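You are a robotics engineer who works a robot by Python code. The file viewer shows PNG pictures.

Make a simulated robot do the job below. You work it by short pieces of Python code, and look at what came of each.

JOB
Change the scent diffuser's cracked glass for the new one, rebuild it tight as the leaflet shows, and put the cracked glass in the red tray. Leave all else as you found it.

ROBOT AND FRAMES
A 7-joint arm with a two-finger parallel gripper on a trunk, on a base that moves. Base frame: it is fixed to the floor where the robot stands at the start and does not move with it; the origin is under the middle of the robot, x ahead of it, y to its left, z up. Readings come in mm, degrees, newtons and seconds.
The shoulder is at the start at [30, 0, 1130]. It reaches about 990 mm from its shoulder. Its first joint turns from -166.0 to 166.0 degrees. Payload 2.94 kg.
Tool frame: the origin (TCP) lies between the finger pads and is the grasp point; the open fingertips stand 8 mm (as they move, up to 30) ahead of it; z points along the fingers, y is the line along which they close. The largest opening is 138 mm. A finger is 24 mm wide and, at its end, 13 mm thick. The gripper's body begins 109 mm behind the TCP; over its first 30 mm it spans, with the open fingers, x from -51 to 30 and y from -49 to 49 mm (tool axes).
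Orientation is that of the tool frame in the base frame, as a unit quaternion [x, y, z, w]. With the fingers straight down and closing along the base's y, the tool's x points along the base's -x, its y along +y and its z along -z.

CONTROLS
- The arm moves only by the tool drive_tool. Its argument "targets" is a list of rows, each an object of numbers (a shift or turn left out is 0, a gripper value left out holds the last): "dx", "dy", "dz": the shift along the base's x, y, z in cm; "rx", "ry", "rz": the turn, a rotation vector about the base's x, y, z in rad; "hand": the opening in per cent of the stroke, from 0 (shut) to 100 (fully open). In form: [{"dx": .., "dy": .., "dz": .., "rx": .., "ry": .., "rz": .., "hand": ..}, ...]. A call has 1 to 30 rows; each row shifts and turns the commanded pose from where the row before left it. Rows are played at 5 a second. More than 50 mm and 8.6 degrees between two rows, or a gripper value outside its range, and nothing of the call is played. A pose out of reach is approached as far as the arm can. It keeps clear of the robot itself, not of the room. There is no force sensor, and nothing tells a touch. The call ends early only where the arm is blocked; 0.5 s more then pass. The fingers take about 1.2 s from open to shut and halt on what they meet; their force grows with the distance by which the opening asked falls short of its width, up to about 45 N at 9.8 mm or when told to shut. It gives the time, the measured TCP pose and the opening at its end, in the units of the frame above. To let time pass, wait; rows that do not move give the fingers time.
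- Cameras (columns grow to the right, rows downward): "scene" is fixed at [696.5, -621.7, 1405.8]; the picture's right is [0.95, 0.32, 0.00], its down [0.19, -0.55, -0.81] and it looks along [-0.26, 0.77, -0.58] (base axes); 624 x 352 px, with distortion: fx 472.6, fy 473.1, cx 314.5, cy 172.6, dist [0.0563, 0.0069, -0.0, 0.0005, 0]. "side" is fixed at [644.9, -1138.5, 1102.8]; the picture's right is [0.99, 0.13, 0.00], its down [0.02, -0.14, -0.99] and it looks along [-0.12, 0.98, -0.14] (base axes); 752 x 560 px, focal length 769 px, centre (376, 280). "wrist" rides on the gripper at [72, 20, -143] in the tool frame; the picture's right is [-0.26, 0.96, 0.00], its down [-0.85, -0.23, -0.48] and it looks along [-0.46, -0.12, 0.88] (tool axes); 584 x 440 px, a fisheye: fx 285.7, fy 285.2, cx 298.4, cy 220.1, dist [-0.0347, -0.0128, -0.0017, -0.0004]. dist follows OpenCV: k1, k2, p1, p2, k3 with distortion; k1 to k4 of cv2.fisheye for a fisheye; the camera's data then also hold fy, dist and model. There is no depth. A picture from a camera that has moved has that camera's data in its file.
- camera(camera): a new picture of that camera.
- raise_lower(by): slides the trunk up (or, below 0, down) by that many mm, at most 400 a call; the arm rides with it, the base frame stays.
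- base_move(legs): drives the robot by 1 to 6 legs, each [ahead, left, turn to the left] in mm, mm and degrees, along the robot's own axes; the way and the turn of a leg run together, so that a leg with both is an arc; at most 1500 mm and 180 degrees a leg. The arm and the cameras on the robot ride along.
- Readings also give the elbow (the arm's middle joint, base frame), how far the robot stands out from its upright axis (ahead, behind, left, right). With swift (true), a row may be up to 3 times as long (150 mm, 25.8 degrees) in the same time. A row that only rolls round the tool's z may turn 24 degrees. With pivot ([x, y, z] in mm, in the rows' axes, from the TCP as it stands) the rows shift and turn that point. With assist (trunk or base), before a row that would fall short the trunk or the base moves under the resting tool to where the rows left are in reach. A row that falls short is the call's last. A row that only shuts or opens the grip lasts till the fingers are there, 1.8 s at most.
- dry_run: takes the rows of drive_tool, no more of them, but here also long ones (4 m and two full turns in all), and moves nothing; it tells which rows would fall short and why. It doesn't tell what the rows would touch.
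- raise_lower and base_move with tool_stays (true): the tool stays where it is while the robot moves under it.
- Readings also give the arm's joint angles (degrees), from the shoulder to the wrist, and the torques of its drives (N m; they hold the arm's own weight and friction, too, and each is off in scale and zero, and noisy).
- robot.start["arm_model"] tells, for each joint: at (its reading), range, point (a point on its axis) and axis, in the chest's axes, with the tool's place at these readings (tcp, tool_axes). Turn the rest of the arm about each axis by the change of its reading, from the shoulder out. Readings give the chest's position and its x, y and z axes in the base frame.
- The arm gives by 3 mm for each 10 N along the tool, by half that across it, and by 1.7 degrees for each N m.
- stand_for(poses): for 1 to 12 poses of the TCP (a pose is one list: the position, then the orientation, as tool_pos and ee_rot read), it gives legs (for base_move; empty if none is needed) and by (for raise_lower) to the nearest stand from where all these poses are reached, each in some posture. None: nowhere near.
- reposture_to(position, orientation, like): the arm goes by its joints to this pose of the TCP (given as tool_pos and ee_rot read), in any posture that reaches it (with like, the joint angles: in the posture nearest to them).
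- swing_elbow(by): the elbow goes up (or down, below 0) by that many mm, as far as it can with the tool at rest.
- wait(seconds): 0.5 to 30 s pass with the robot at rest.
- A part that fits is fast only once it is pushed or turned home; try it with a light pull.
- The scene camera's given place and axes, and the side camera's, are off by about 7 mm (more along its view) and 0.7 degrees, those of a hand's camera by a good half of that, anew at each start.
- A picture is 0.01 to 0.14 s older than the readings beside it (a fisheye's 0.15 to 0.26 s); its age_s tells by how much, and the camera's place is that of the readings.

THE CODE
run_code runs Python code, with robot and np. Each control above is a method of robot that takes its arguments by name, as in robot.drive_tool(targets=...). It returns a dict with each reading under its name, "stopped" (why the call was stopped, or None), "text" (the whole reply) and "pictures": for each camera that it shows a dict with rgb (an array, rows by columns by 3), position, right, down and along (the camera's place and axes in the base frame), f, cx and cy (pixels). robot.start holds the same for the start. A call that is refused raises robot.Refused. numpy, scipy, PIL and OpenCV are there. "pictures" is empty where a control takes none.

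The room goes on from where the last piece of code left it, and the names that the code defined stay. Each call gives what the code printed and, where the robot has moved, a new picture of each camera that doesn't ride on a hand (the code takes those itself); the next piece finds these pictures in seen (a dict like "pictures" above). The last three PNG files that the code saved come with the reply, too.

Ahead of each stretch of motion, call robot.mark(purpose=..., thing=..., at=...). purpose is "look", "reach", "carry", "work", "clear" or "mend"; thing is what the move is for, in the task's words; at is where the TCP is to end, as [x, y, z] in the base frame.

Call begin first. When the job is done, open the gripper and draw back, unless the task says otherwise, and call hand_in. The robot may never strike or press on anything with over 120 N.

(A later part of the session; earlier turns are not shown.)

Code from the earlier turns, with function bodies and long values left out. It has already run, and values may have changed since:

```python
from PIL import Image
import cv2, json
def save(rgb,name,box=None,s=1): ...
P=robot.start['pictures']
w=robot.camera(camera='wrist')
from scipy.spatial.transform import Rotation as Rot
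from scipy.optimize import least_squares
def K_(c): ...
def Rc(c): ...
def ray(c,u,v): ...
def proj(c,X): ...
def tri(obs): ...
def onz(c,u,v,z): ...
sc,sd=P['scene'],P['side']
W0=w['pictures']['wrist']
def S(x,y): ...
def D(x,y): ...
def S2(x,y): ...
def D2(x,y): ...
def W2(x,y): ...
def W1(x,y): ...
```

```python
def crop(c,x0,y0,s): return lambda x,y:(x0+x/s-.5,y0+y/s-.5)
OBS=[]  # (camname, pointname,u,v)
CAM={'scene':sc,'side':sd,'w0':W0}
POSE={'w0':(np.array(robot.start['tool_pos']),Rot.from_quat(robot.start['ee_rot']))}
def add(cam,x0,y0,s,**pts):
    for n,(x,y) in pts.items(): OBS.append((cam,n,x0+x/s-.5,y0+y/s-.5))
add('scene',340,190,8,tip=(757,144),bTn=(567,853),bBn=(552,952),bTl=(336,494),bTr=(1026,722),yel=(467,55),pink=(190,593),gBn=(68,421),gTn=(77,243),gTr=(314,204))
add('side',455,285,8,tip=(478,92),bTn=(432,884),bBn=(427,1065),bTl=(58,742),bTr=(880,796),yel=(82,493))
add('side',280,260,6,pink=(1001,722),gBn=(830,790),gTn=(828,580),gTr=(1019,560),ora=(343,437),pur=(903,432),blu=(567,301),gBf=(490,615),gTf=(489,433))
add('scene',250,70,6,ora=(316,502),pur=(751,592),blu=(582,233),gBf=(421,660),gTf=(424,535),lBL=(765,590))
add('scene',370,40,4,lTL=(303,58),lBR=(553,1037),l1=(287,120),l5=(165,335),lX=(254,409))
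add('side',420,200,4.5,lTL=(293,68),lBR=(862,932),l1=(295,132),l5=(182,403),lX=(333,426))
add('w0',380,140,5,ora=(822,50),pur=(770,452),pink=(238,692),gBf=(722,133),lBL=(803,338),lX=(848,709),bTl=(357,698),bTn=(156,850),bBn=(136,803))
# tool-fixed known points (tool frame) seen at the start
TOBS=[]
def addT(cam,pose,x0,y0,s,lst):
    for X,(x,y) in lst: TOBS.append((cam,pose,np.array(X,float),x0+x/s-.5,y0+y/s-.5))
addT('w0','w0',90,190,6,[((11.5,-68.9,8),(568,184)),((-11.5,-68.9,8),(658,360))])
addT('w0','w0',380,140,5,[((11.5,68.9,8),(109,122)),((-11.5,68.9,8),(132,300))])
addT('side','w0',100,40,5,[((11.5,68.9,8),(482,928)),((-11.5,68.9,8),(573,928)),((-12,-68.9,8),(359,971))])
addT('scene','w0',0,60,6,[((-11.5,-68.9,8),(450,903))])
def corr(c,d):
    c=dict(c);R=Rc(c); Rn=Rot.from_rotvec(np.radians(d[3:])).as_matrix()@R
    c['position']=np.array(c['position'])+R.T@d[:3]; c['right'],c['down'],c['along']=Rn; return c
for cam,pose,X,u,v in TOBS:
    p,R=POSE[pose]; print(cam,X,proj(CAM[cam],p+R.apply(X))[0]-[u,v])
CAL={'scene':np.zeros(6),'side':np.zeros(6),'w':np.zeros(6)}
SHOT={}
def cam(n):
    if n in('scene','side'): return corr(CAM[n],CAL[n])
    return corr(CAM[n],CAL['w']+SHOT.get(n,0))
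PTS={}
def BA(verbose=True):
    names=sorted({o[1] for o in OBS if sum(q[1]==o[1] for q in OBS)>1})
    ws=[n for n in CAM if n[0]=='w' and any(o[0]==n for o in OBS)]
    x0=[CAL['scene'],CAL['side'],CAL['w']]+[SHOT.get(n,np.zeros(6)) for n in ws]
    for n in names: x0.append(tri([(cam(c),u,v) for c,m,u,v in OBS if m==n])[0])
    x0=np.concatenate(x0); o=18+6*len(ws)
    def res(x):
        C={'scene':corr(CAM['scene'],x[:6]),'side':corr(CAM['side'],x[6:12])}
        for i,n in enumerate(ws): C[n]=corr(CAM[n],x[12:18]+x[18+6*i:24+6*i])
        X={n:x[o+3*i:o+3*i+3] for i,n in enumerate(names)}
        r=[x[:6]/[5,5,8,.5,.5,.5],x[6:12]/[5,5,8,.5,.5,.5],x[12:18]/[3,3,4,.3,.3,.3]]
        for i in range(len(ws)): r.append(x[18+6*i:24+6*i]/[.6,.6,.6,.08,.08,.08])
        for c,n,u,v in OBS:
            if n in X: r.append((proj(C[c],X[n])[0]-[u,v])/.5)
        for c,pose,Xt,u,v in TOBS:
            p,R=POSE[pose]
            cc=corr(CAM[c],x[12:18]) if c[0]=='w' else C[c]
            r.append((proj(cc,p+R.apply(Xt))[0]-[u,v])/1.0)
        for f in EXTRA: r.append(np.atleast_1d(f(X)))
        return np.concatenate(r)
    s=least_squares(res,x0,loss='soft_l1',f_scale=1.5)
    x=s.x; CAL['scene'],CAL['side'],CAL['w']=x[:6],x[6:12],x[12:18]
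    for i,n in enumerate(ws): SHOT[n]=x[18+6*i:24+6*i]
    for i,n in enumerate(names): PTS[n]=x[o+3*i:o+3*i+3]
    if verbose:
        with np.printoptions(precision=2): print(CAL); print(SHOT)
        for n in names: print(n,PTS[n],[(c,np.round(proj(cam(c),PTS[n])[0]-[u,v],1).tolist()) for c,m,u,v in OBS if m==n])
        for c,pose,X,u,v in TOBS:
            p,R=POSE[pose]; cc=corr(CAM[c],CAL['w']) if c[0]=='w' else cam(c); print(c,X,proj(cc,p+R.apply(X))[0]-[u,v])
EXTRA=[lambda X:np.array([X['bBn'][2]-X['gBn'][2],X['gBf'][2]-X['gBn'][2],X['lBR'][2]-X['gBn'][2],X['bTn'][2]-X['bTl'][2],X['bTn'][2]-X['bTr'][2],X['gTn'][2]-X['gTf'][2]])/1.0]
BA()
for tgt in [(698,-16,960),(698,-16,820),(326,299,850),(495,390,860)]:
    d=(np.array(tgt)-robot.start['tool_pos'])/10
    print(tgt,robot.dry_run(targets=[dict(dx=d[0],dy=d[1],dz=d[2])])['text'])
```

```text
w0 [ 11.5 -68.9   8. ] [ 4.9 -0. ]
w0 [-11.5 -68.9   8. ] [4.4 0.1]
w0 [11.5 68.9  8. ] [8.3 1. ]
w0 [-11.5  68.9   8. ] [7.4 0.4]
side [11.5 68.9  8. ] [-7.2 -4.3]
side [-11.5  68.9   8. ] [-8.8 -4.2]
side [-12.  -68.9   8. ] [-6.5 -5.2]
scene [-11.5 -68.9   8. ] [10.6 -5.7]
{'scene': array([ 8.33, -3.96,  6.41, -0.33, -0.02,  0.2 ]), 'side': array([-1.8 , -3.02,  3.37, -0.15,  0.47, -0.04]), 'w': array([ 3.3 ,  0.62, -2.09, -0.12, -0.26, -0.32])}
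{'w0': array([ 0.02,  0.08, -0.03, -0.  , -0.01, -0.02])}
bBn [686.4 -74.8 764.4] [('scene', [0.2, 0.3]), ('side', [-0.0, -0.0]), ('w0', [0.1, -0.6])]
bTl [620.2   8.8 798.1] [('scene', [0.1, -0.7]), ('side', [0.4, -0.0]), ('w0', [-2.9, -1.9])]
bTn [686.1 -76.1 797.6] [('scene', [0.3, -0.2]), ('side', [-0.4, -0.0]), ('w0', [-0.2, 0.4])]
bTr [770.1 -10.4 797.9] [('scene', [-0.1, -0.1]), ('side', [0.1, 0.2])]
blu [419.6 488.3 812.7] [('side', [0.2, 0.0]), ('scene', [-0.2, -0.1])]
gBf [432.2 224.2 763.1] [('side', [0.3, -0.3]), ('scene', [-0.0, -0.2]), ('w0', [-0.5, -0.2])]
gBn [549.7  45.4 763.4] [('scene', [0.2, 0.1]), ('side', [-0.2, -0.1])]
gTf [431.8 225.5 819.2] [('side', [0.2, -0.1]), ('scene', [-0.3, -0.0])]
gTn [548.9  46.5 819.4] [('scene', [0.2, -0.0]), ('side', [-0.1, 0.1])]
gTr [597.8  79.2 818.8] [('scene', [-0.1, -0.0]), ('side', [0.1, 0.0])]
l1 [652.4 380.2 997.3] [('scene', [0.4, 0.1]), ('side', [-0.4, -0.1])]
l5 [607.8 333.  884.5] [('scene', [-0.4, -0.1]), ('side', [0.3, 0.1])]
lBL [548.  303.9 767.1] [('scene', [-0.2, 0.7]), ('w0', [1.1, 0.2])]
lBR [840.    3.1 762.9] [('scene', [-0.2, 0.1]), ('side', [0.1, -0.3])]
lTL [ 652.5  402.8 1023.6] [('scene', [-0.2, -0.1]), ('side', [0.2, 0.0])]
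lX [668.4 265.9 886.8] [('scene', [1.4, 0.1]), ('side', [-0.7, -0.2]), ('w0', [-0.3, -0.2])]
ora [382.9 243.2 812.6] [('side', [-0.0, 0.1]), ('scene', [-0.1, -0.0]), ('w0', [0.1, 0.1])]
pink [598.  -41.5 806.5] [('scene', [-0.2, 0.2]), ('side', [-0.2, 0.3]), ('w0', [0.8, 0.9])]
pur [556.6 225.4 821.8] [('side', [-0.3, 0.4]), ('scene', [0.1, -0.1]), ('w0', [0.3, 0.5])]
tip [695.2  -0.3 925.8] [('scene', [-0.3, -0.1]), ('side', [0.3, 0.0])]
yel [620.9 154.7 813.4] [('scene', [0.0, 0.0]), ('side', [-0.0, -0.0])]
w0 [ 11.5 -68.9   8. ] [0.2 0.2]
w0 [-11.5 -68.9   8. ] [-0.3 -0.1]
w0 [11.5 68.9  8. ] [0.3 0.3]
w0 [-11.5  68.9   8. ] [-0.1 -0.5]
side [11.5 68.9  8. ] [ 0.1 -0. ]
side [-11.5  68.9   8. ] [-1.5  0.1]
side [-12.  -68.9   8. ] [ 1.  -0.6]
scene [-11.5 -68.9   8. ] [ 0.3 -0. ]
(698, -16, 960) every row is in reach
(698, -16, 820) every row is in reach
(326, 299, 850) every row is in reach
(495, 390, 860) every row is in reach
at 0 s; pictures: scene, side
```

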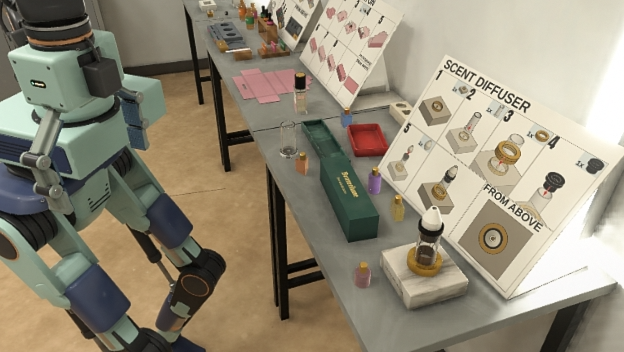

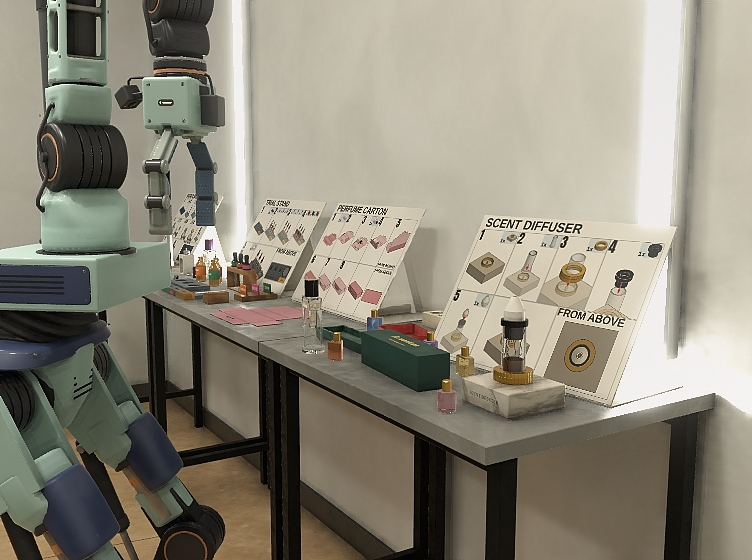

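```python
R0=Rot.from_quat([0,1,0,0])
CMD={'p':np.array(robot.start['tool_pos'],float),'R':R0,'hand':100.}
def Ryaw(a): return Rot.from_euler('z',a,degrees=True)*R0
def yaw_of(R):
    x=R.apply([1,0,0]); return np.degrees(np.arctan2(-x[1],-x[0]))
LAST={}
def show(r):
    R=Rot.from_quat(r['ee_rot']); z=R.apply([0,0,1])
    print('t',r['t'],'pos',r['tool_pos'],'cmd',CMD['p'],'yaw %.1f'%yaw_of(R),'tilt(%.2f,%.2f)'%tuple(np.degrees(z[:2])),'gap',r['finger_gap'],'stopped',r['stopped'])
    print('   q',r['joint angles'],'tq',r['joint torques'],'chest',r['chest position'])
def play(path,quiet=False):
    # path: list of (p,R,hand) absolute commanded poses, one per row
    r=None
    for k in range(0,len(path),30):
        rows=[];p,R=CMD['p'],CMD['R']
        for q,Q,h in path[k:k+30]:
            d=(np.array(q)-p)/10; rv=(Q*R.inv()).as_rotvec()
            rows.append(dict(dx=float(d[0]),dy=float(d[1]),dz=float(d[2]),rx=float(rv[0]),ry=float(rv[1]),rz=float(rv[2]),hand=float(h))); p,R=np.array(q,float),Q
        r=robot.drive_tool(targets=rows)
        CMD.update(p=p,R=R,hand=float(h)); LAST['r']=r
        if not quiet or r['stopped']: show(r)
        if r['stopped']: print(r['text']); break
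    return r
CMD['yaw']=0.
def plan(way,yaw=None,hand=None,v=40,w=8,hspan=(0,1),yspan=(0,1),blend=25,nmin=2):
    # smooth path through way points (corners rounded), eased at both ends
    pts=[CMD['p']]+[np.array(a,float) for a in way]
    dense=[pts[0]]
    for i in range(1,len(pts)-1):
        a,b,c=pts[i-1],pts[i],pts[i+1]
        ra=min(blend,np.linalg.norm(b-a)/2);rc=min(blend,np.linalg.norm(c-b)/2)
        s=b+(a-b)/np.linalg.norm(a-b)*ra;e=b+(c-b)/np.linalg.norm(c-b)*rc
        for t in np.linspace(0,1,12): dense.append((1-t)**2*s+2*t*(1-t)*b+t*t*e)
    dense.append(pts[-1]);dense=np.array(dense)
    s=np.r_[0,np.cumsum(np.linalg.norm(np.diff(dense,axis=0),axis=1))]
    y0=CMD['yaw'];y1=y0 if yaw is None else yaw;h0=CMD['hand'];h1=h0 if hand is None else hand
    n=int(max(nmin,np.ceil(s[-1]/v*1.3),np.ceil(abs(y1-y0)/w*1.3/(yspan[1]-yspan[0]))))
    t=np.arange(1,n+1)/n
    a=.22; vm=1/(1-a)
    f=np.where(t<a,vm*t*t/(2*a),np.where(t>1-a,1-vm*(1-t)**2/(2*a),vm*(t-a/2)))
    out=[]
    for ff in f:
        p=np.array([np.interp(ff*s[-1],s,dense[:,k]) for k in range(3)]) if s[-1]>0 else pts[-1]
        g=lambda sp:np.clip((ff-sp[0])/(sp[1]-sp[0]),0,1)
        out.append((p,Ryaw(y0+(y1-y0)*g(yspan)),h0+(h1-h0)*g(hspan)))
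    return out,y1
def go(way,quiet=False,**k):
    path,y=plan(way,**k); r=play(path,quiet); CMD['yaw']=y; return r
def grip(h,n=1): return play([(CMD['p'],CMD['R'],h)]*n)
IMG={}
def snap(name,which='wrist'):
    c=robot.camera(camera=which)['pictures'][which]; IMG[name]=c
    r=LAST['r']; POSE[name]=(np.array(r['tool_pos']),Rot.from_quat(r['ee_rot']))
    if which=='wrist': CAM[name]=c
    return c['rgb']
robot.mark(purpose='reach',thing="the diffuser's black plug with its nozzle",at=[695,0,905])
r=go([(590,-45,1005)],hand=55)
print(r['text'])
save(snap('w1'),'a.png',None,2.5)
p,R=POSE['w1'];print(R.inv().apply(CAM['w1']['position']-p))
```

```text
t 3.4 pos [589.8, -44.3, 1004.3] cmd [ 590.  -45. 1005.] yaw 0.0 tilt(-0.11,0.23) gap 76.2 stopped None
   q [10.2, 35.3, 8.3, 82.0, -5.1, 63.1, -1.1] tq [-0.24, -21.51, 0.81, -5.8, 0.08, 0.1, 0.0] chest [-0.2, 0.2, 1128.9]
t: 3.4
tool_pos: [589.8, -44.3, 1004.3]
ee_rot: [0.0, 1.0, 0.002, -0.001]
finger_gap: 76.2
joint angles: [10.2, 35.3, 8.3, 82.0, -5.1, 63.1, -1.1]
joint torques: [-0.24, -21.51, 0.81, -5.8, 0.08, 0.1, 0.0]
elbow: [261.4, -36.2, 1402.1]
joints allow a turn about the tool's z of: [210.0, -200.0]
trunk travel left (down, up): [-350.0, 104.0]
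robot x, y, heading: [3.2, -3.6, 0.2]
stands out: [641.0, 283.0, 283.0, 283.0]
chest position: [-0.2, 0.2, 1128.9]
chest axes: [[1.0, 0.0, -0.0001], [0.0, 1.0, 0.0], [0.0001, 0.0, 1.0]]
[  71.6   18.9 -142.1]
at 3 s; pictures: scene, side, a.png
```

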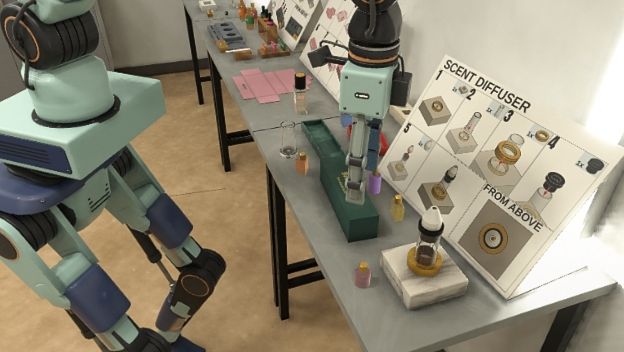

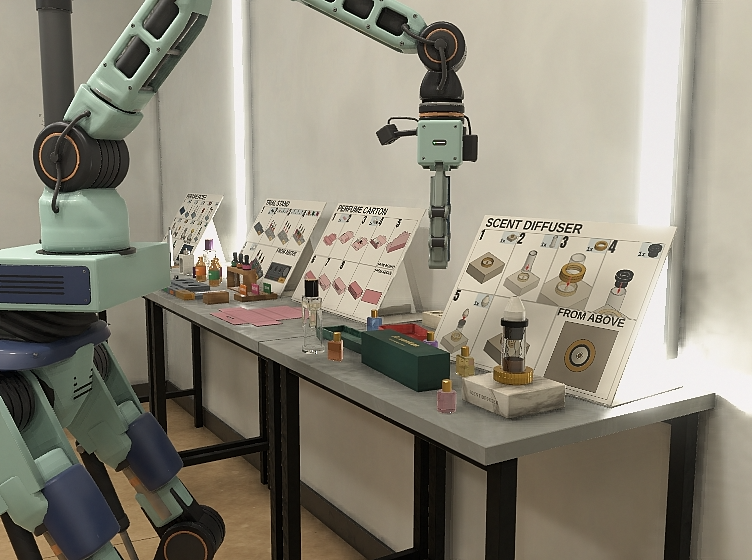

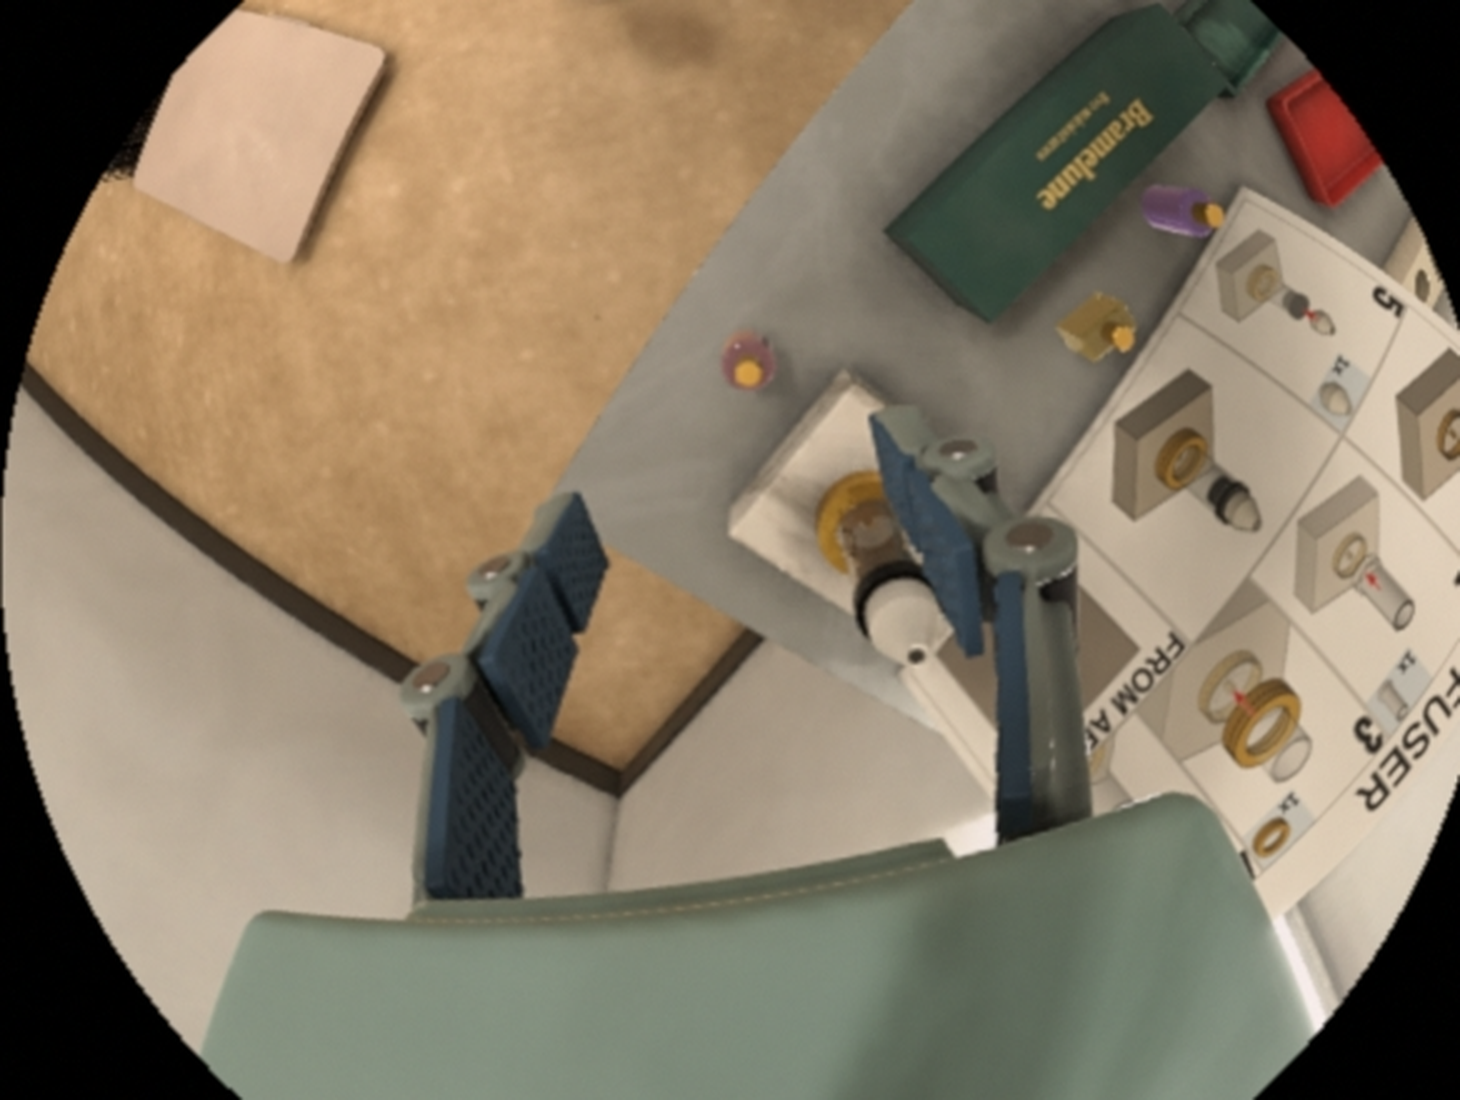

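```python
IMG['sc1']=seen['scene'];IMG['sd1']=seen['side']
save(IMG['w1']['rgb'],'a.png',(270,70,510,290),5)
save(IMG['sd1']['rgb'],'b.png',(370,100,490,280),6)
save(IMG['sc1']['rgb'],'c.png',(310,40,420,215),6)
for n in ['tip','pink','yel','pur','gTn','gTr','bTn','bTl','lX','lBL','l5']: print(n,(proj(cam('w1'),PTS[n])[0]+.5-[270,70])*5)
```

```text
tip [477.2 948.4]
pink [139.9 383.6]
yel [885.4 316.7]
pur [1072.6   65.5]
gTn [454.1 112. ]
gTr [623.2 282.3]
bTn [103.6 710.9]
bTl [354.1 408.7]
lX [1331.  504.]
lBL [1143.7   19.3]
l5 [1450.6  269.8]
at 3 s; pictures: a.png, b.png, c.png
```

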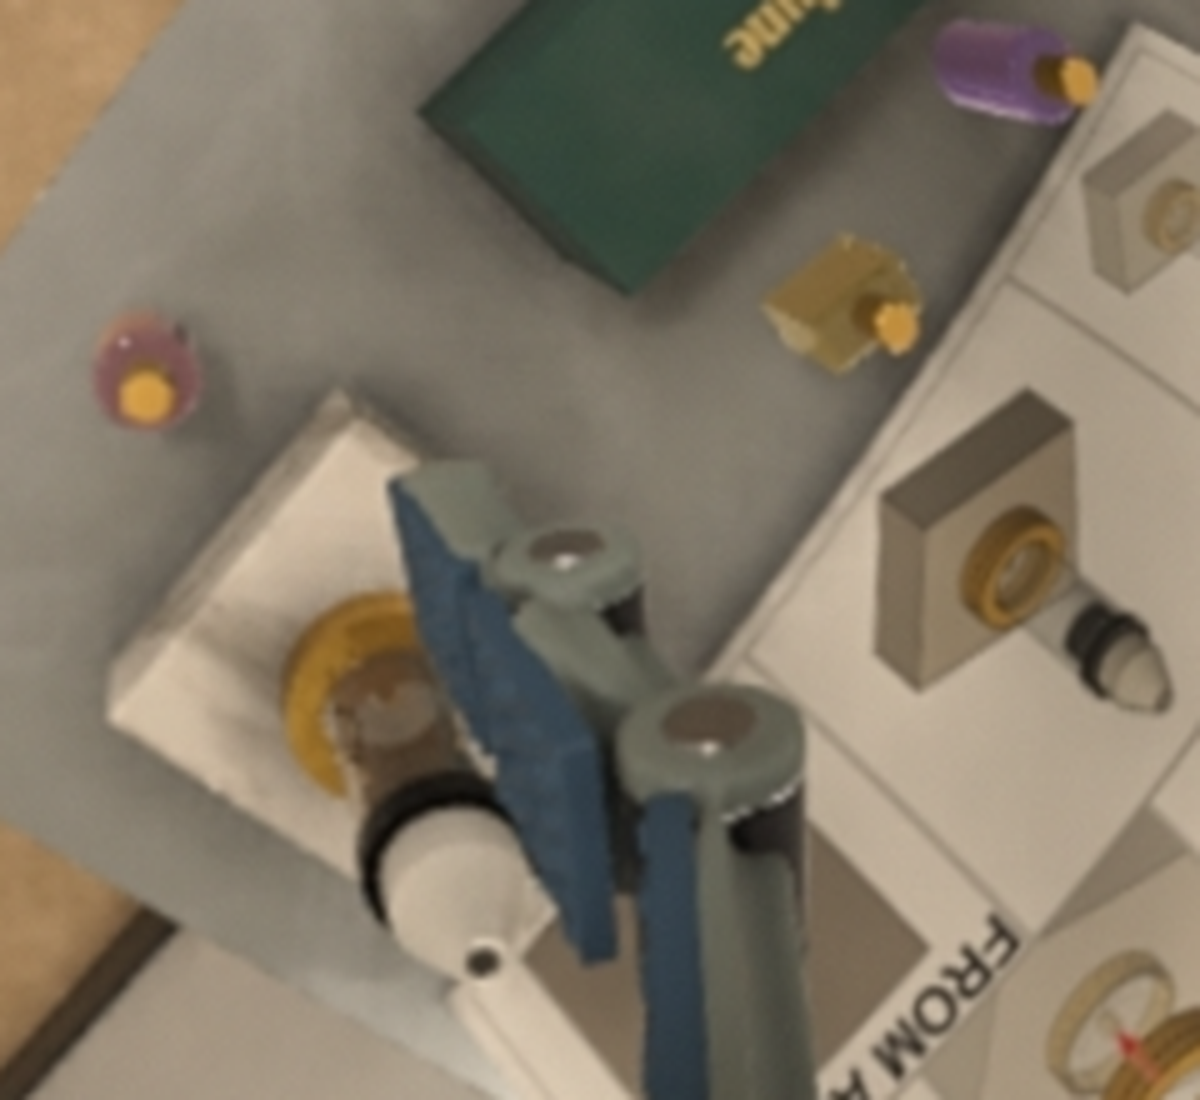

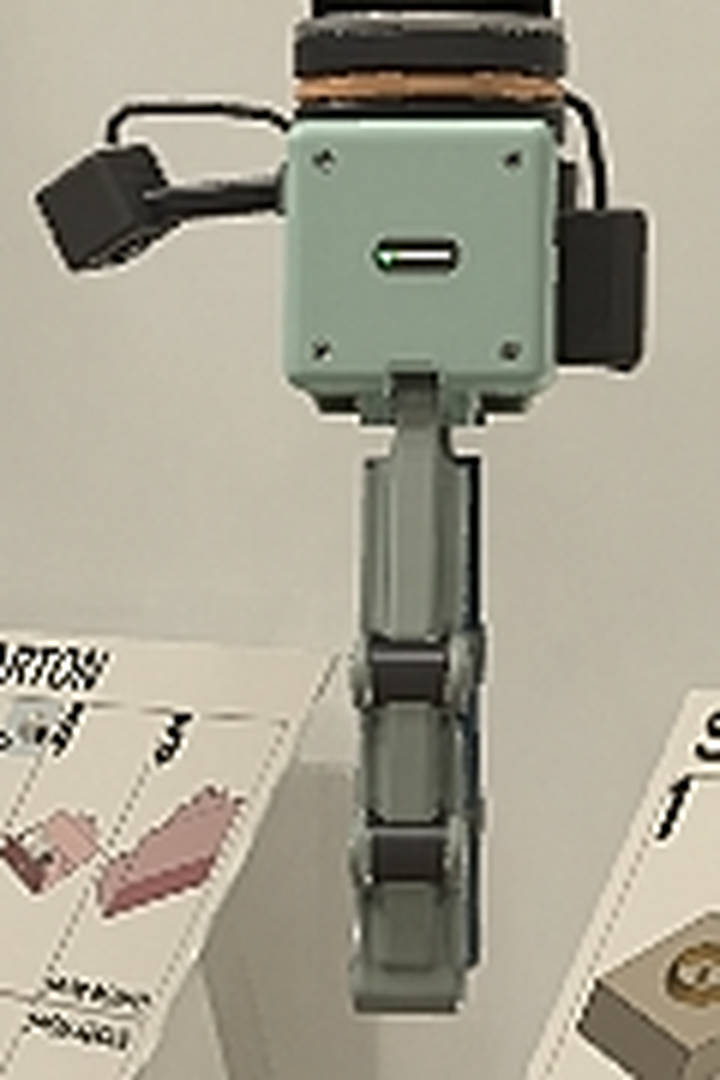

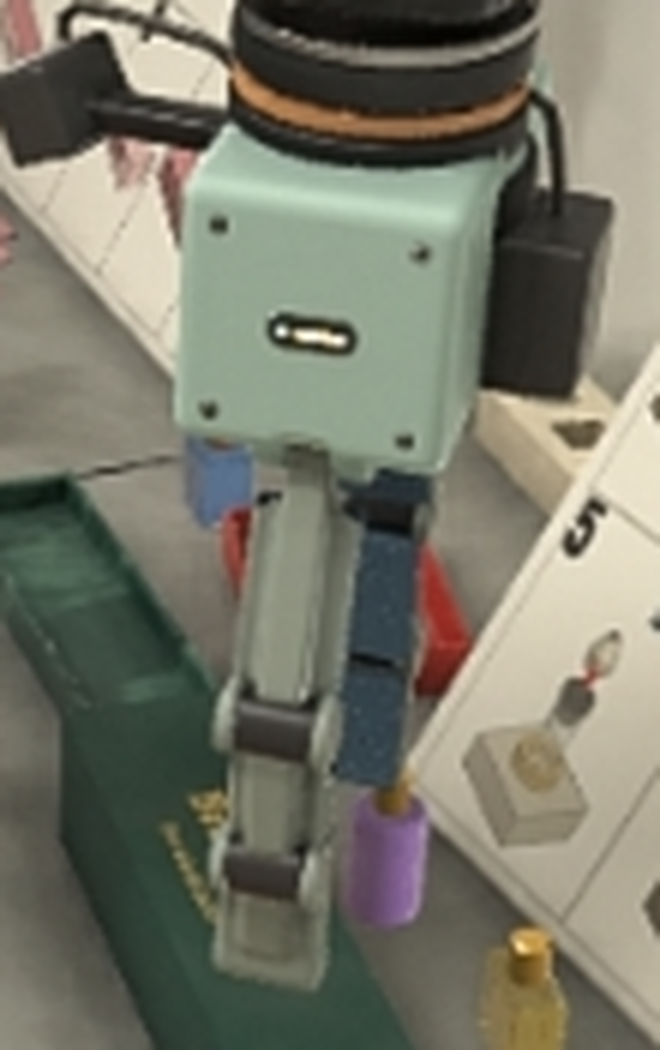

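```python
add('w1',270,70,5,tip=(483,962),pink=(146,397),yel=(896,328),pur=(1077,80),gTr=(629,295),gBn=(418,111),bTn=(108,716),bTl=(357,416),lBL=(1137,22))
add('w1',0,0,2.5,lX=(1343,433),l5=(1406,314))
OBS[:]=[o for o in OBS if not(o[0]=='w0' and o[1]=='bTl')]
TP={'a':22.,'y':-49.,'z1':-165.,'z2':-122.,'hw':11.5,'t76':25.,'t138':8.}
TPRI={'y':(-49,1.),'t138':(8,.7),'hw':(11.5,.7)}
TOBS=[]
def addT(cam,pose,x0,y0,s,lst,sig=1.):
    for X,(x,y) in lst: TOBS.append((cam,pose,X,x0+x/s-.5,y0+y/s-.5,sig))
def scr(sx,zk): return lambda T:np.array([sx*T['a'],T['y'],T[zk]])
def ftip(sx,sy,gap,k): return lambda T:np.array([sx*T['hw'],sy*gap/2,T[k]])
def screws(cam,pose,x0,y0,s,tl,tr,bl,br):
    addT(cam,pose,x0,y0,s,[(f,q) for f,q in [(scr(1,'z1'),tl),(scr(-1,'z1'),tr),(scr(1,'z2'),bl),(scr(-1,'z2'),br)] if q],.5)
addT('w0','w0',90,190,6,[(ftip(1,-1,137.8,'t138'),(568,184)),(ftip(-1,-1,137.8,'t138'),(658,360))])
addT('w0','w0',380,140,5,[(ftip(1,1,137.8,'t138'),(109,122)),(ftip(-1,1,137.8,'t138'),(132,300))])
addT('side','w0',100,40,5,[(ftip(1,1,137.8,'t138'),(482,928)),(ftip(-1,1,137.8,'t138'),(573,928))])
screws('side','w0',100,40,5,(241,222),(413,220),(247,404),(420,404))
screws('scene','w0',0,60,6,(87,13),(290,47),(175,233),(369,270))
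screws('side','w1',370,100,6,(323,159),(513,159),(321,350),(511,350))
screws('scene','w1',310,40,6,(218,224),(421,253),(209,410),(405,441))
addT('w1','w1',270,70,5,[(ftip(1,1,76.2,'t76'),(388,484))])
addT('w1','w1',0,0,2.5,[(ftip(1,-1,76.2,'t76'),(578,491)),(ftip(-1,-1,76.2,'t76'),(610,563))])
addT('scene','w1',310,40,6,[(ftip(1,1,76.2,'t76'),(332,778)),(ftip(-1,1,76.2,'t76'),(397,787))])
addT('side','w1',370,100,6,[(ftip(-1,1,76.2,'t76'),(479,968))])
def BA(verbose=True):
    names=sorted({o[1] for o in OBS if sum(q[1]==o[1] for q in OBS)>1})
    ws=[n for n in CAM if n[0]=='w' and (any(o[0]==n for o in OBS) or any(o[1]==n for o in TOBS))]
    tk=list(TP)
    x0=[CAL['scene'],CAL['side'],CAL['w']]+[np.zeros(6) for n in ws]
    for n in names: x0.append(tri([(cam(c),u,v) for c,m,u,v in OBS if m==n])[0])
    x0.append([TP[k] for k in tk])
    x0=np.concatenate(x0); o=18+6*len(ws); ot=o+3*len(names)
    def unpack(x):
        C={'scene':corr(CAM['scene'],x[:6]),'side':corr(CAM['side'],x[6:12])};Q={}
        for i,n in enumerate(ws):
            d=x[18+6*i:24+6*i]; p,R=POSE[n]; dR=Rot.from_rotvec(np.radians(d[3:]))
            Q[n]=(p+d[:3],dR*R); C[n]=wcam(n,d,x[12:18])
        return C,Q,{n:x[o+3*i:o+3*i+3] for i,n in enumerate(names)},dict(zip(tk,x[ot:]))
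    def res(x):
        C,Q,X,T=unpack(x)
        r=[x[:6]/[5,5,8,.5,.5,.5],x[6:12]/[5,5,8,.5,.5,.5],x[12:18]/[3,3,4,.3,.3,.3]]
        for i in range(len(ws)): r.append(x[18+6*i:24+6*i]/[.5,.5,.5,.08,.08,.08])
        for c,n,u,v in OBS:
            if n in X: r.append((proj(C[c],X[n])[0]-[u,v])/.5)
        for c,pose,f,u,v,sg in TOBS:
            p,R=Q[pose]; r.append((proj(C[c],p+R.apply(f(T)))[0]-[u,v])/sg)
        for k,(m,s_) in TPRI.items(): r.append([(T[k]-m)/s_])
        for f in EXTRA: r.append(np.atleast_1d(f(X)))
        return np.concatenate(r)
    s=least_squares(res,x0,loss='soft_l1',f_scale=1.5)
    x=s.x; CAL['scene'],CAL['side'],CAL['w']=x[:6],x[6:12],x[12:18]
    C,Q,X,T=unpack(x); PTS.update(X); TP.update(T)
    for i,n in enumerate(ws): SHOT[n]=x[18+6*i:24+6*i]
    with np.printoptions(precision=2): print(CAL); print(SHOT); print({k:round(float(v),1) for k,v in TP.items()})
    if verbose:
        for n in names: print(n,PTS[n],[(c,np.round(proj(C[c],PTS[n])[0]-[u,v],1).tolist()) for c,m,u,v in OBS if m==n])
        print([(c,pose,np.round(proj(C[c],Q[pose][0]+Q[pose][1].apply(f(T)))[0]-[u,v],1).tolist()) for c,pose,f,u,v,sg in TOBS])
def wcam(n,d,m):
    c=corr(CAM[n],m); p,R=POSE[n]; dR=Rot.from_rotvec(np.radians(d[3:]))
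    c['position']=p+d[:3]+dR.apply(c['position']-p)
    for k in('right','down','along'): c[k]=dR.apply(c[k])
    return c
SHOT.clear()
def cam(n):
    if n in('scene','side'): return corr(CAM[n],CAL[n])
    if n.startswith('sc'): return cam('scene')
    if n.startswith('sd'): return cam('side')
    return wcam(n,SHOT.get(n,np.zeros(6)),CAL['w'])
BA()
```

```text
{'scene': array([ 9.12, -1.55,  0.2 , -0.46, -0.13,  0.26]), 'side': array([-1.67, -1.68, -7.57, -0.19,  0.37, -0.02]), 'w': array([ 3.02,  0.21, -2.08, -0.03, -0.36, -0.34])}
{'w0': array([ 0.21, -0.  ,  0.13,  0.02, -0.02, -0.04]), 'w1': array([-0.25, -0.  , -0.17, -0.  ,  0.  ,  0.01])}
{'a': 21.1, 'y': -48.8, 'z1': -164.7, 'z2': -122.7, 'hw': 11.6, 't76': 26.1, 't138': 8.1}
bBn [690.4 -73.7 761.6] [('scene', [0.2, 0.2]), ('side', [0.0, -0.0]), ('w0', [0.0, -0.9])]
bTl [623.1   9.6 795.5] [('scene', [-0.3, -0.3]), ('side', [0.2, 0.3]), ('w1', [0.0, 0.1])]
bTn [689.7 -75.4 795.2] [('scene', [0.1, -0.2]), ('side', [-0.6, 0.0]), ('w0', [-0.4, 0.1]), ('w1', [0.2, 0.4])]
bTr [774.9  -8.8 795.6] [('scene', [-0.0, -0.1]), ('side', [0.0, 0.2])]
blu [421.3 495.9 810.9] [('side', [0.1, 0.0]), ('scene', [-0.1, -0.0])]
gBf [434.1 228.1 760.6] [('side', [0.4, -0.2]), ('scene', [0.0, -0.1]), ('w0', [-0.4, -0.5])]
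gBn [552.1  49.1 760.4] [('scene', [0.3, -0.3]), ('side', [-0.3, -0.2]), ('w1', [-0.2, 0.1])]
gTf [433.5 229.6 817.3] [('side', [0.2, -0.1]), ('scene', [-0.3, -0.0])]
gTn [551.5  48.4 817.5] [('scene', [0.1, -0.0]), ('side', [-0.1, 0.1])]
gTr [601.2  80.8 817.2] [('scene', [0.0, 0.1]), ('side', [0.2, -0.1]), ('w1', [-0.0, -0.2])]
l1 [656.4 385.5 997.6] [('scene', [0.5, 0.2]), ('side', [-0.5, -0.1])]
l5 [611.  342.4 882.6] [('scene', [-0.2, -0.6]), ('side', [0.1, 0.2]), ('w1', [-0.3, 0.1])]
lBL [549.1 302.5 766.5] [('scene', [-1.4, 1.4]), ('w0', [0.2, 0.2]), ('w1', [0.6, 0.2])]
lBR [845.6   5.1 760. ] [('scene', [-0.1, 0.1]), ('side', [0.0, -0.2])]
lTL [ 656.4  408.2 1024.2] [('scene', [-0.1, -0.0]), ('side', [0.1, 0.0])]
lX [672.6 270.2 885.8] [('scene', [1.5, 0.2]), ('side', [-0.7, -0.3]), ('w0', [-0.2, -0.2]), ('w1', [-0.0, -0.0])]
ora [384.4 246.4 811. ] [('side', [0.0, 0.1]), ('scene', [-0.1, 0.1]), ('w0', [0.2, 0.1])]
pink [601.5 -40.8 804.6] [('scene', [-0.0, 0.2]), ('side', [0.1, 0.2]), ('w0', [0.5, 1.0]), ('w1', [-0.1, -0.5])]
pur [560.  227.8 820.5] [('side', [-0.1, 0.3]), ('scene', [0.2, 0.2]), ('w0', [0.1, 0.9]), ('w1', [0.2, -0.4])]
tip [699.2   0.6 925.1] [('scene', [-0.2, -0.1]), ('side', [0.3, 0.0]), ('w1', [-0.0, -0.0])]
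yel [624.7 158.9 811.3] [('scene', [0.2, -0.2]), ('side', [0.1, -0.0]), ('w1', [-0.2, -0.2])]
[('w0', 'w0', [0.1, 0.2]), ('w0', 'w0', [-0.2, 0.1]), ('w0', 'w0', [0.2, 0.3]), ('w0', 'w0', [-0.2, -0.2]), ('side', 'w0', [0.8, 0.0]), ('side', 'w0', [-0.8, 0.1]), ('side', 'w0', [-0.2, 0.1]), ('side', 'w0', [0.0, -0.2]), ('side', 'w0', [0.2, 0.2]), ('side', 'w0', [-0.1, -0.2]), ('scene', 'w0', [-0.1, -0.2]), ('scene', 'w0', [0.1, 0.0]), ('scene', 'w0', [-0.0, 0.1]), ('scene', 'w0', [0.1, 0.1]), ('side', 'w1', [0.1, 0.2]), ('side', 'w1', [0.0, -0.0]), ('side', 'w1', [0.2, -0.1]), ('side', 'w1', [-0.1, -0.1]), ('scene', 'w1', [0.0, 0.1]), ('scene', 'w1', [0.2, 0.1]), ('scene', 'w1', [0.0, -0.1]), ('scene', 'w1', [-0.1, -0.0]), ('w1', 'w1', [-1.4, -0.5]), ('w1', 'w1', [1.4, -0.2]), ('w1', 'w1', [0.6, 0.5]), ('scene', 'w1', [-3.9, -1.1]), ('scene', 'w1', [-0.4, 0.2]), ('side', 'w1', [-0.8, -0.7])]
at 3 s; pictures: none, as the robot has not moved
```

```python
IMG['sc0']=sc;IMG['sd0']=sd;IMG['w0']=W0
def circ(c,z,r,n=90):
    t=np.linspace(0,2*np.pi,n); return np.c_[c[0]+r*np.cos(t),c[1]+r*np.sin(t),np.full(n,z)]
def over(name,curves,fn,box=None,s=8,pad=14,gain=1.,ret=False):
    c=cam(name); rgb=IMG[name]['rgb']
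    if box is None:
        q=np.vstack([proj(c,k) for k in curves]); box=(int(q[:,0].min()-pad),int(q[:,1].min()-pad),int(q[:,0].max()+pad),int(q[:,1].max()+pad))
    im=Image.fromarray(np.clip(rgb*float(gain),0,255).astype(np.uint8)).crop(box); im=np.array(im.resize((int(im.width*s),int(im.height*s)),Image.BICUBIC))
    cols=[(255,0,0),(0,255,0),(0,120,255),(255,0,255),(0,255,255),(255,255,0)]
    for i,k in enumerate(curves):
        q=(proj(c,k)+.5-box[:2])*s-.5
        for a in q: cv2.circle(im,(int(round(a[0])),int(round(a[1]))),1,cols[i%6],-1)
    print(name,'box',box,'s',s)
    if ret: return im
    Image.fromarray(im).save(fn)
def onaxis(c,u,v,ax,off=0):
    # point on the vertical plane through ax (shifted by off toward the camera) that faces the camera
    d=ray(c,u,v); n=np.r_[np.array(ax[:2])-c['position'][:2],0]; n/=np.linalg.norm(n)
    t=((np.r_[ax[:2],0]-off*n-c['position'])@n)/(d@n); X=c['position']+t*d
    return np.array([(X-np.r_[ax[:2],0])@np.array([n[1],-n[0],0]),X[2]])
AX=np.array([699.2,0.6])
f=crop(None,455,285,8)
for nm,(x,y),off in [('fl L',(367,300),0),('fl R',(586,300),0),('fl top front',(476,291),20),('fl bot front',(476,339),20),('noz L',(392,240),0),('noz R',(566,240),0),('noz cyl top',(478,216),16),('stem bot',(474,438),13),('stem L',(402,420),0),('stem R',(546,420),0),('gl L',(377,560),0),('gl R',(566,560),0),('col L',(305,720),0),('col R',(628,720),0),('col top',(466,712),30),('col bot',(466,799),30)]:
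    print(nm,onaxis(cam('side'),*f(x,y),AX,off))
cur=[circ(AX,795.4,30),circ(AX,812,30),circ(AX,880,20),circ(AX,889,20),circ(AX,903,16),circ(AX,861,13.5)]
over('sd0',cur,'a.png',s=9);over('sc0',cur,'b.png',s=10);over('w1',cur,'c.png',s=9)
```

```text
fl L [-19.9 885.2]
fl R [ 20.3 886.5]
fl top front [  0.2 891.4]
fl bot front [  0.4 882.4]
noz L [-15.5 896.7]
noz R [ 16.4 897.7]
noz cyl top [  0.2 904.6]
stem bot [  0.4 862.4]
stem L [-12.9 862.5]
stem R [ 13.6 863.5]
gl L [-17.  835.5]
gl R [ 17.9 836.9]
col L [-29.8 804. ]
col R [ 30.1 806.7]
col top [  0.2 814.7]
col bot [  0.5 798.3]
sd0 box (478, 294, 547, 400) s 9
sc0 box (391, 197, 457, 291) s 10
w1 box (310, 171, 390, 275) s 9
at 3 s; pictures: a.png, b.png, c.png
```

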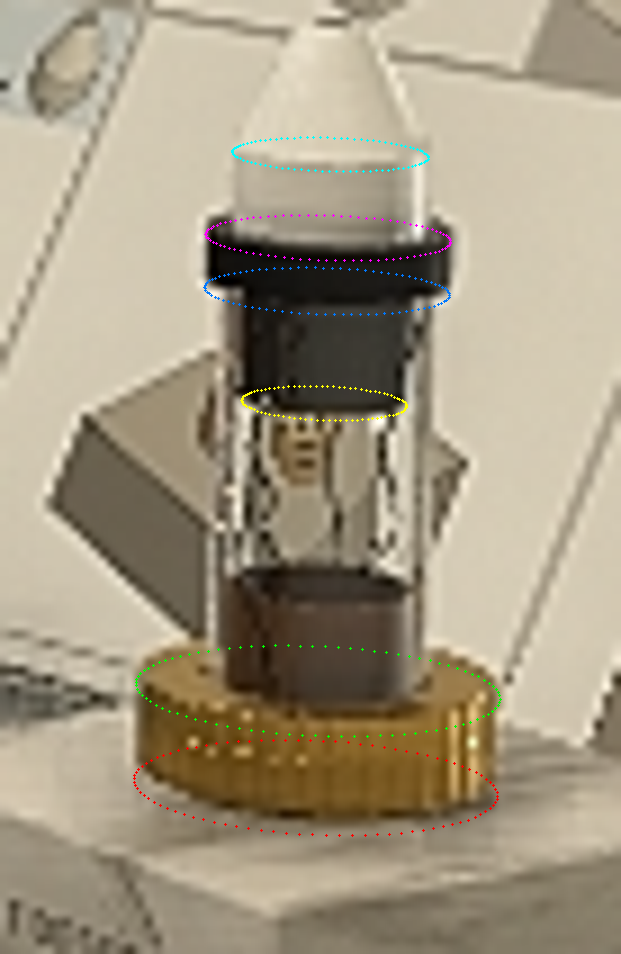

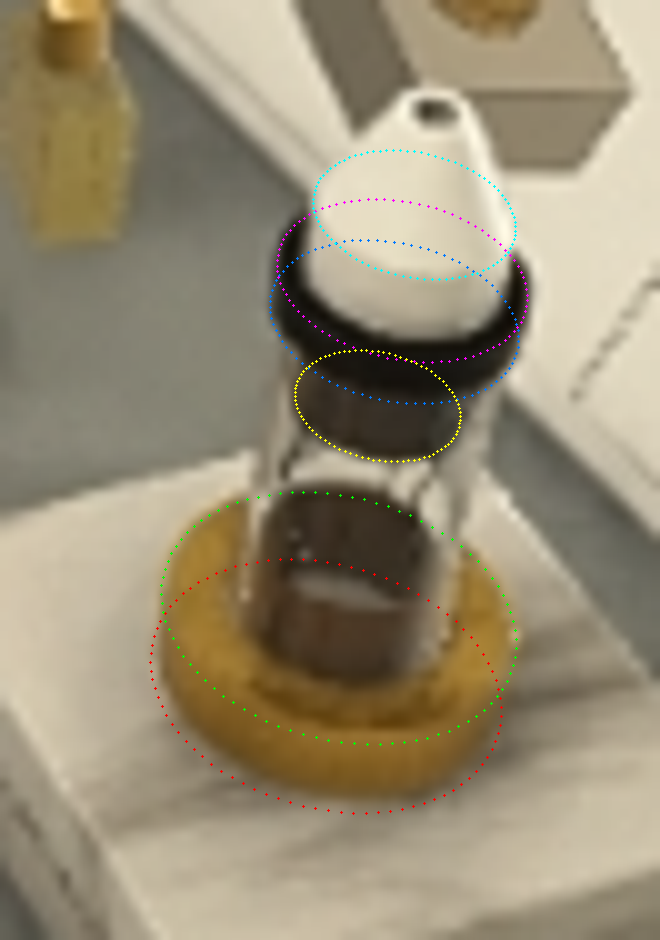

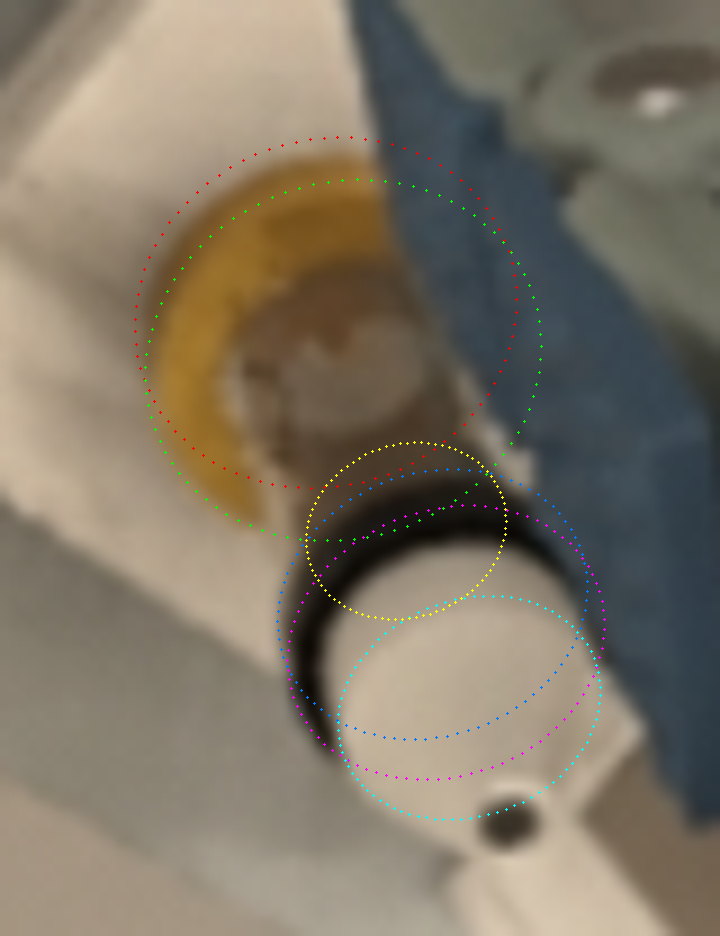

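```python
def topdown(name,z,xr,yr,s,fn=None,grid=50):
    xs=np.arange(xr[1],xr[0],-1/s);ys=np.arange(yr[1],yr[0],-1/s)
    Y,X=np.meshgrid(ys,xs); q=proj(cam(name),np.c_[X.ravel(),Y.ravel(),np.full(X.size,z)]).astype(np.float32)
    im=cv2.remap(IMG[name]['rgb'],q[:,0].reshape(X.shape),q[:,1].reshape(X.shape),cv2.INTER_CUBIC)
    for x in range(int(np.ceil(xr[0]/grid))*grid,xr[1],grid):
        v=int((xr[1]-x)*s); im[v:v+1,::4]=(0,255,255); cv2.putText(im,str(x),(2,v-2),0,.45,(255,255,0),1)
    for y in range(int(np.ceil(yr[0]/grid))*grid,yr[1],grid):
        u=int((yr[1]-y)*s); im[::4,u:u+1]=(0,255,255); cv2.putText(im,str(y),(u+2,12),0,.45,(255,255,0),1)
    if fn: Image.fromarray(im).save(fn)
    return im
ZT=760.7
topdown('sc0',ZT,(200,900),(-250,550),1.5,'a.png');topdown('w1',ZT,(350,900),(-250,400),1.8,'b.png')
```

```text
at 3 s; pictures: a.png, b.png
```

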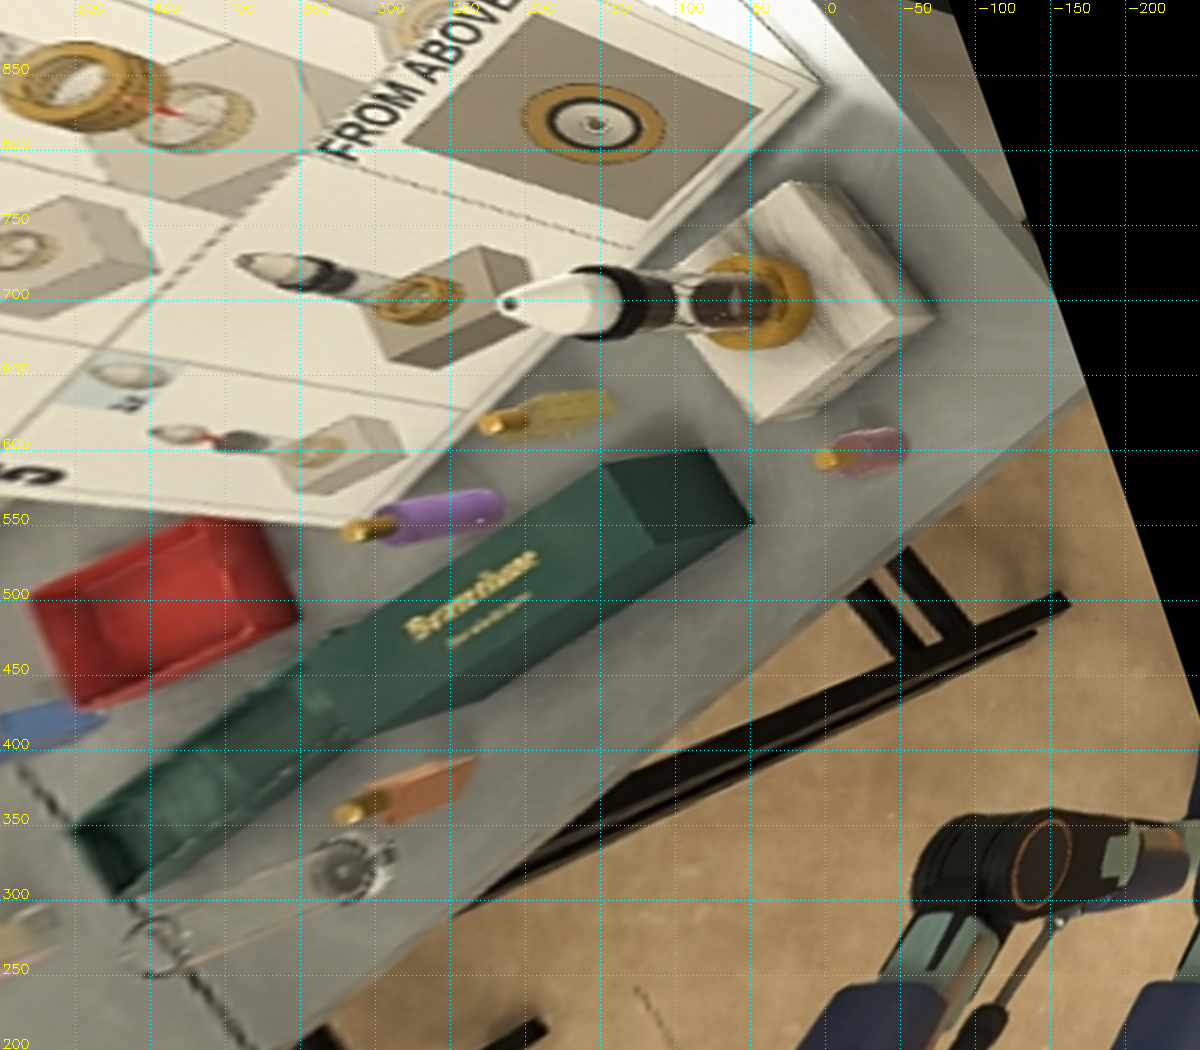

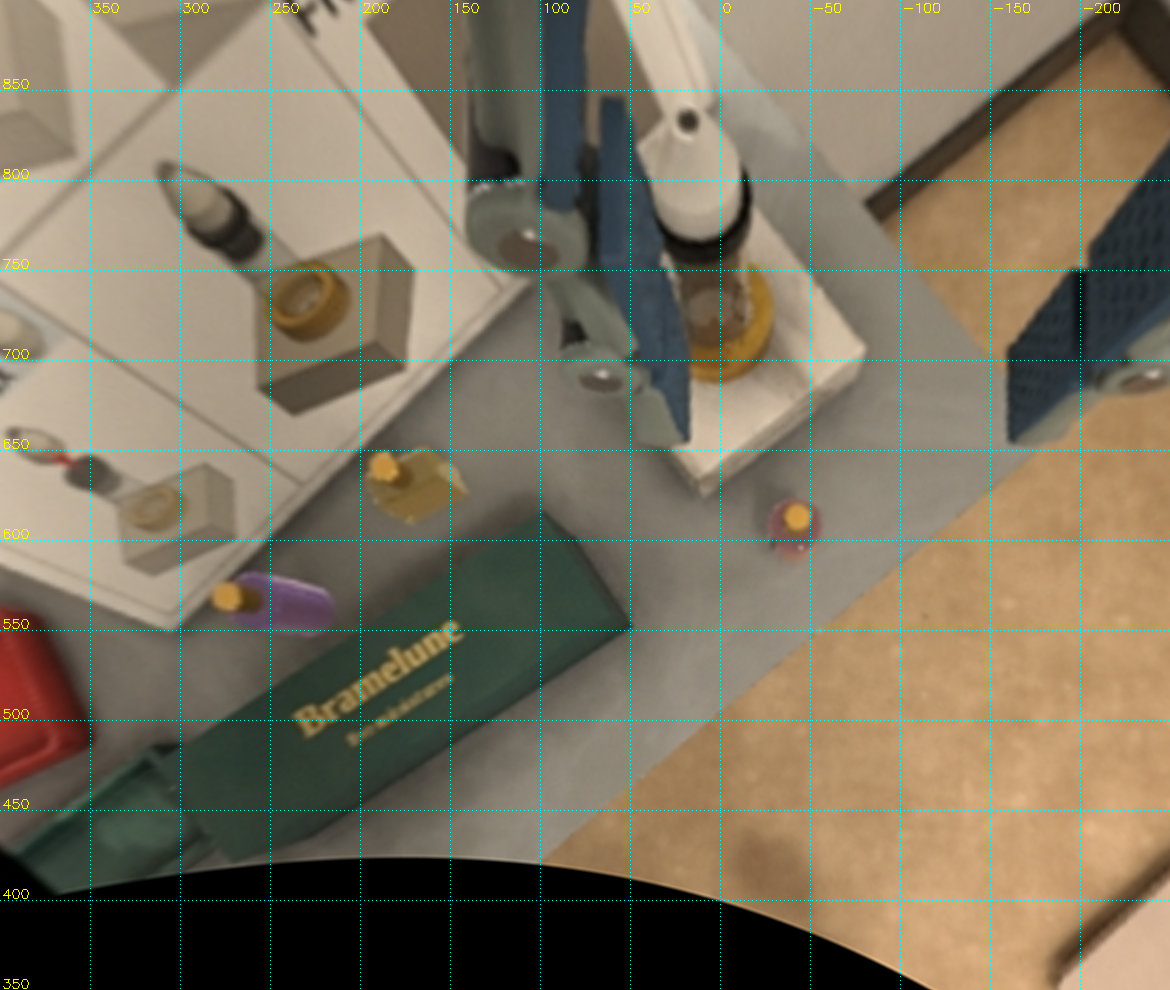

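```python
r=go([(690,-3,992),(AX[0],AX[1],962)],yaw=-50,hand=44,blend=30)
snap('w2');snap('sd2','side');snap('sc2','scene')
save(IMG['w2']['rgb'],'a.png',None,2.5)
cur=[circ(AX,798.5,29.7),circ(AX,814.5,29.7),circ(AX,882.4,20),circ(AX,890.6,20),circ(AX,925.1,2.5)]
over('w2',cur,'b.png',s=9)
for n in ['tip','pink','yel','pur','gTn','gTr','bTn','bTl','bTr','lBR','lX']: print(n,(proj(cam('w2'),PTS[n])[0]+.5)*2.5)
```

```text
t 5.6 pos [698.8, 0.5, 960.3] cmd [699.2   0.6 962. ] yaw -50.2 tilt(-0.15,-0.06) gap 61.1 stopped None
   q [-1.0, 57.7, -2.3, 47.8, 1.9, 74.6, 49.4] tq [-0.34, -28.18, -0.22, -5.89, 0.16, 0.08, 0.0] chest [-0.3, 0.2, 1128.9]
w2 box (252, 108, 337, 213) s 9
tip [735.5 484.3]
pink [501.9 377.8]
yel [732.6 -14.9]
pur [ 661.2 -167.5]
gTn [458.9 158.6]
gTr [595.5 120.6]
bTn [655.1 504.3]
bTl [588.  288.6]
bTr [877.6 455.9]
lBR [989.3 464.4]
lX [ 987.4 -194.2]
at 6 s; pictures: scene, side, a.png, b.png
```

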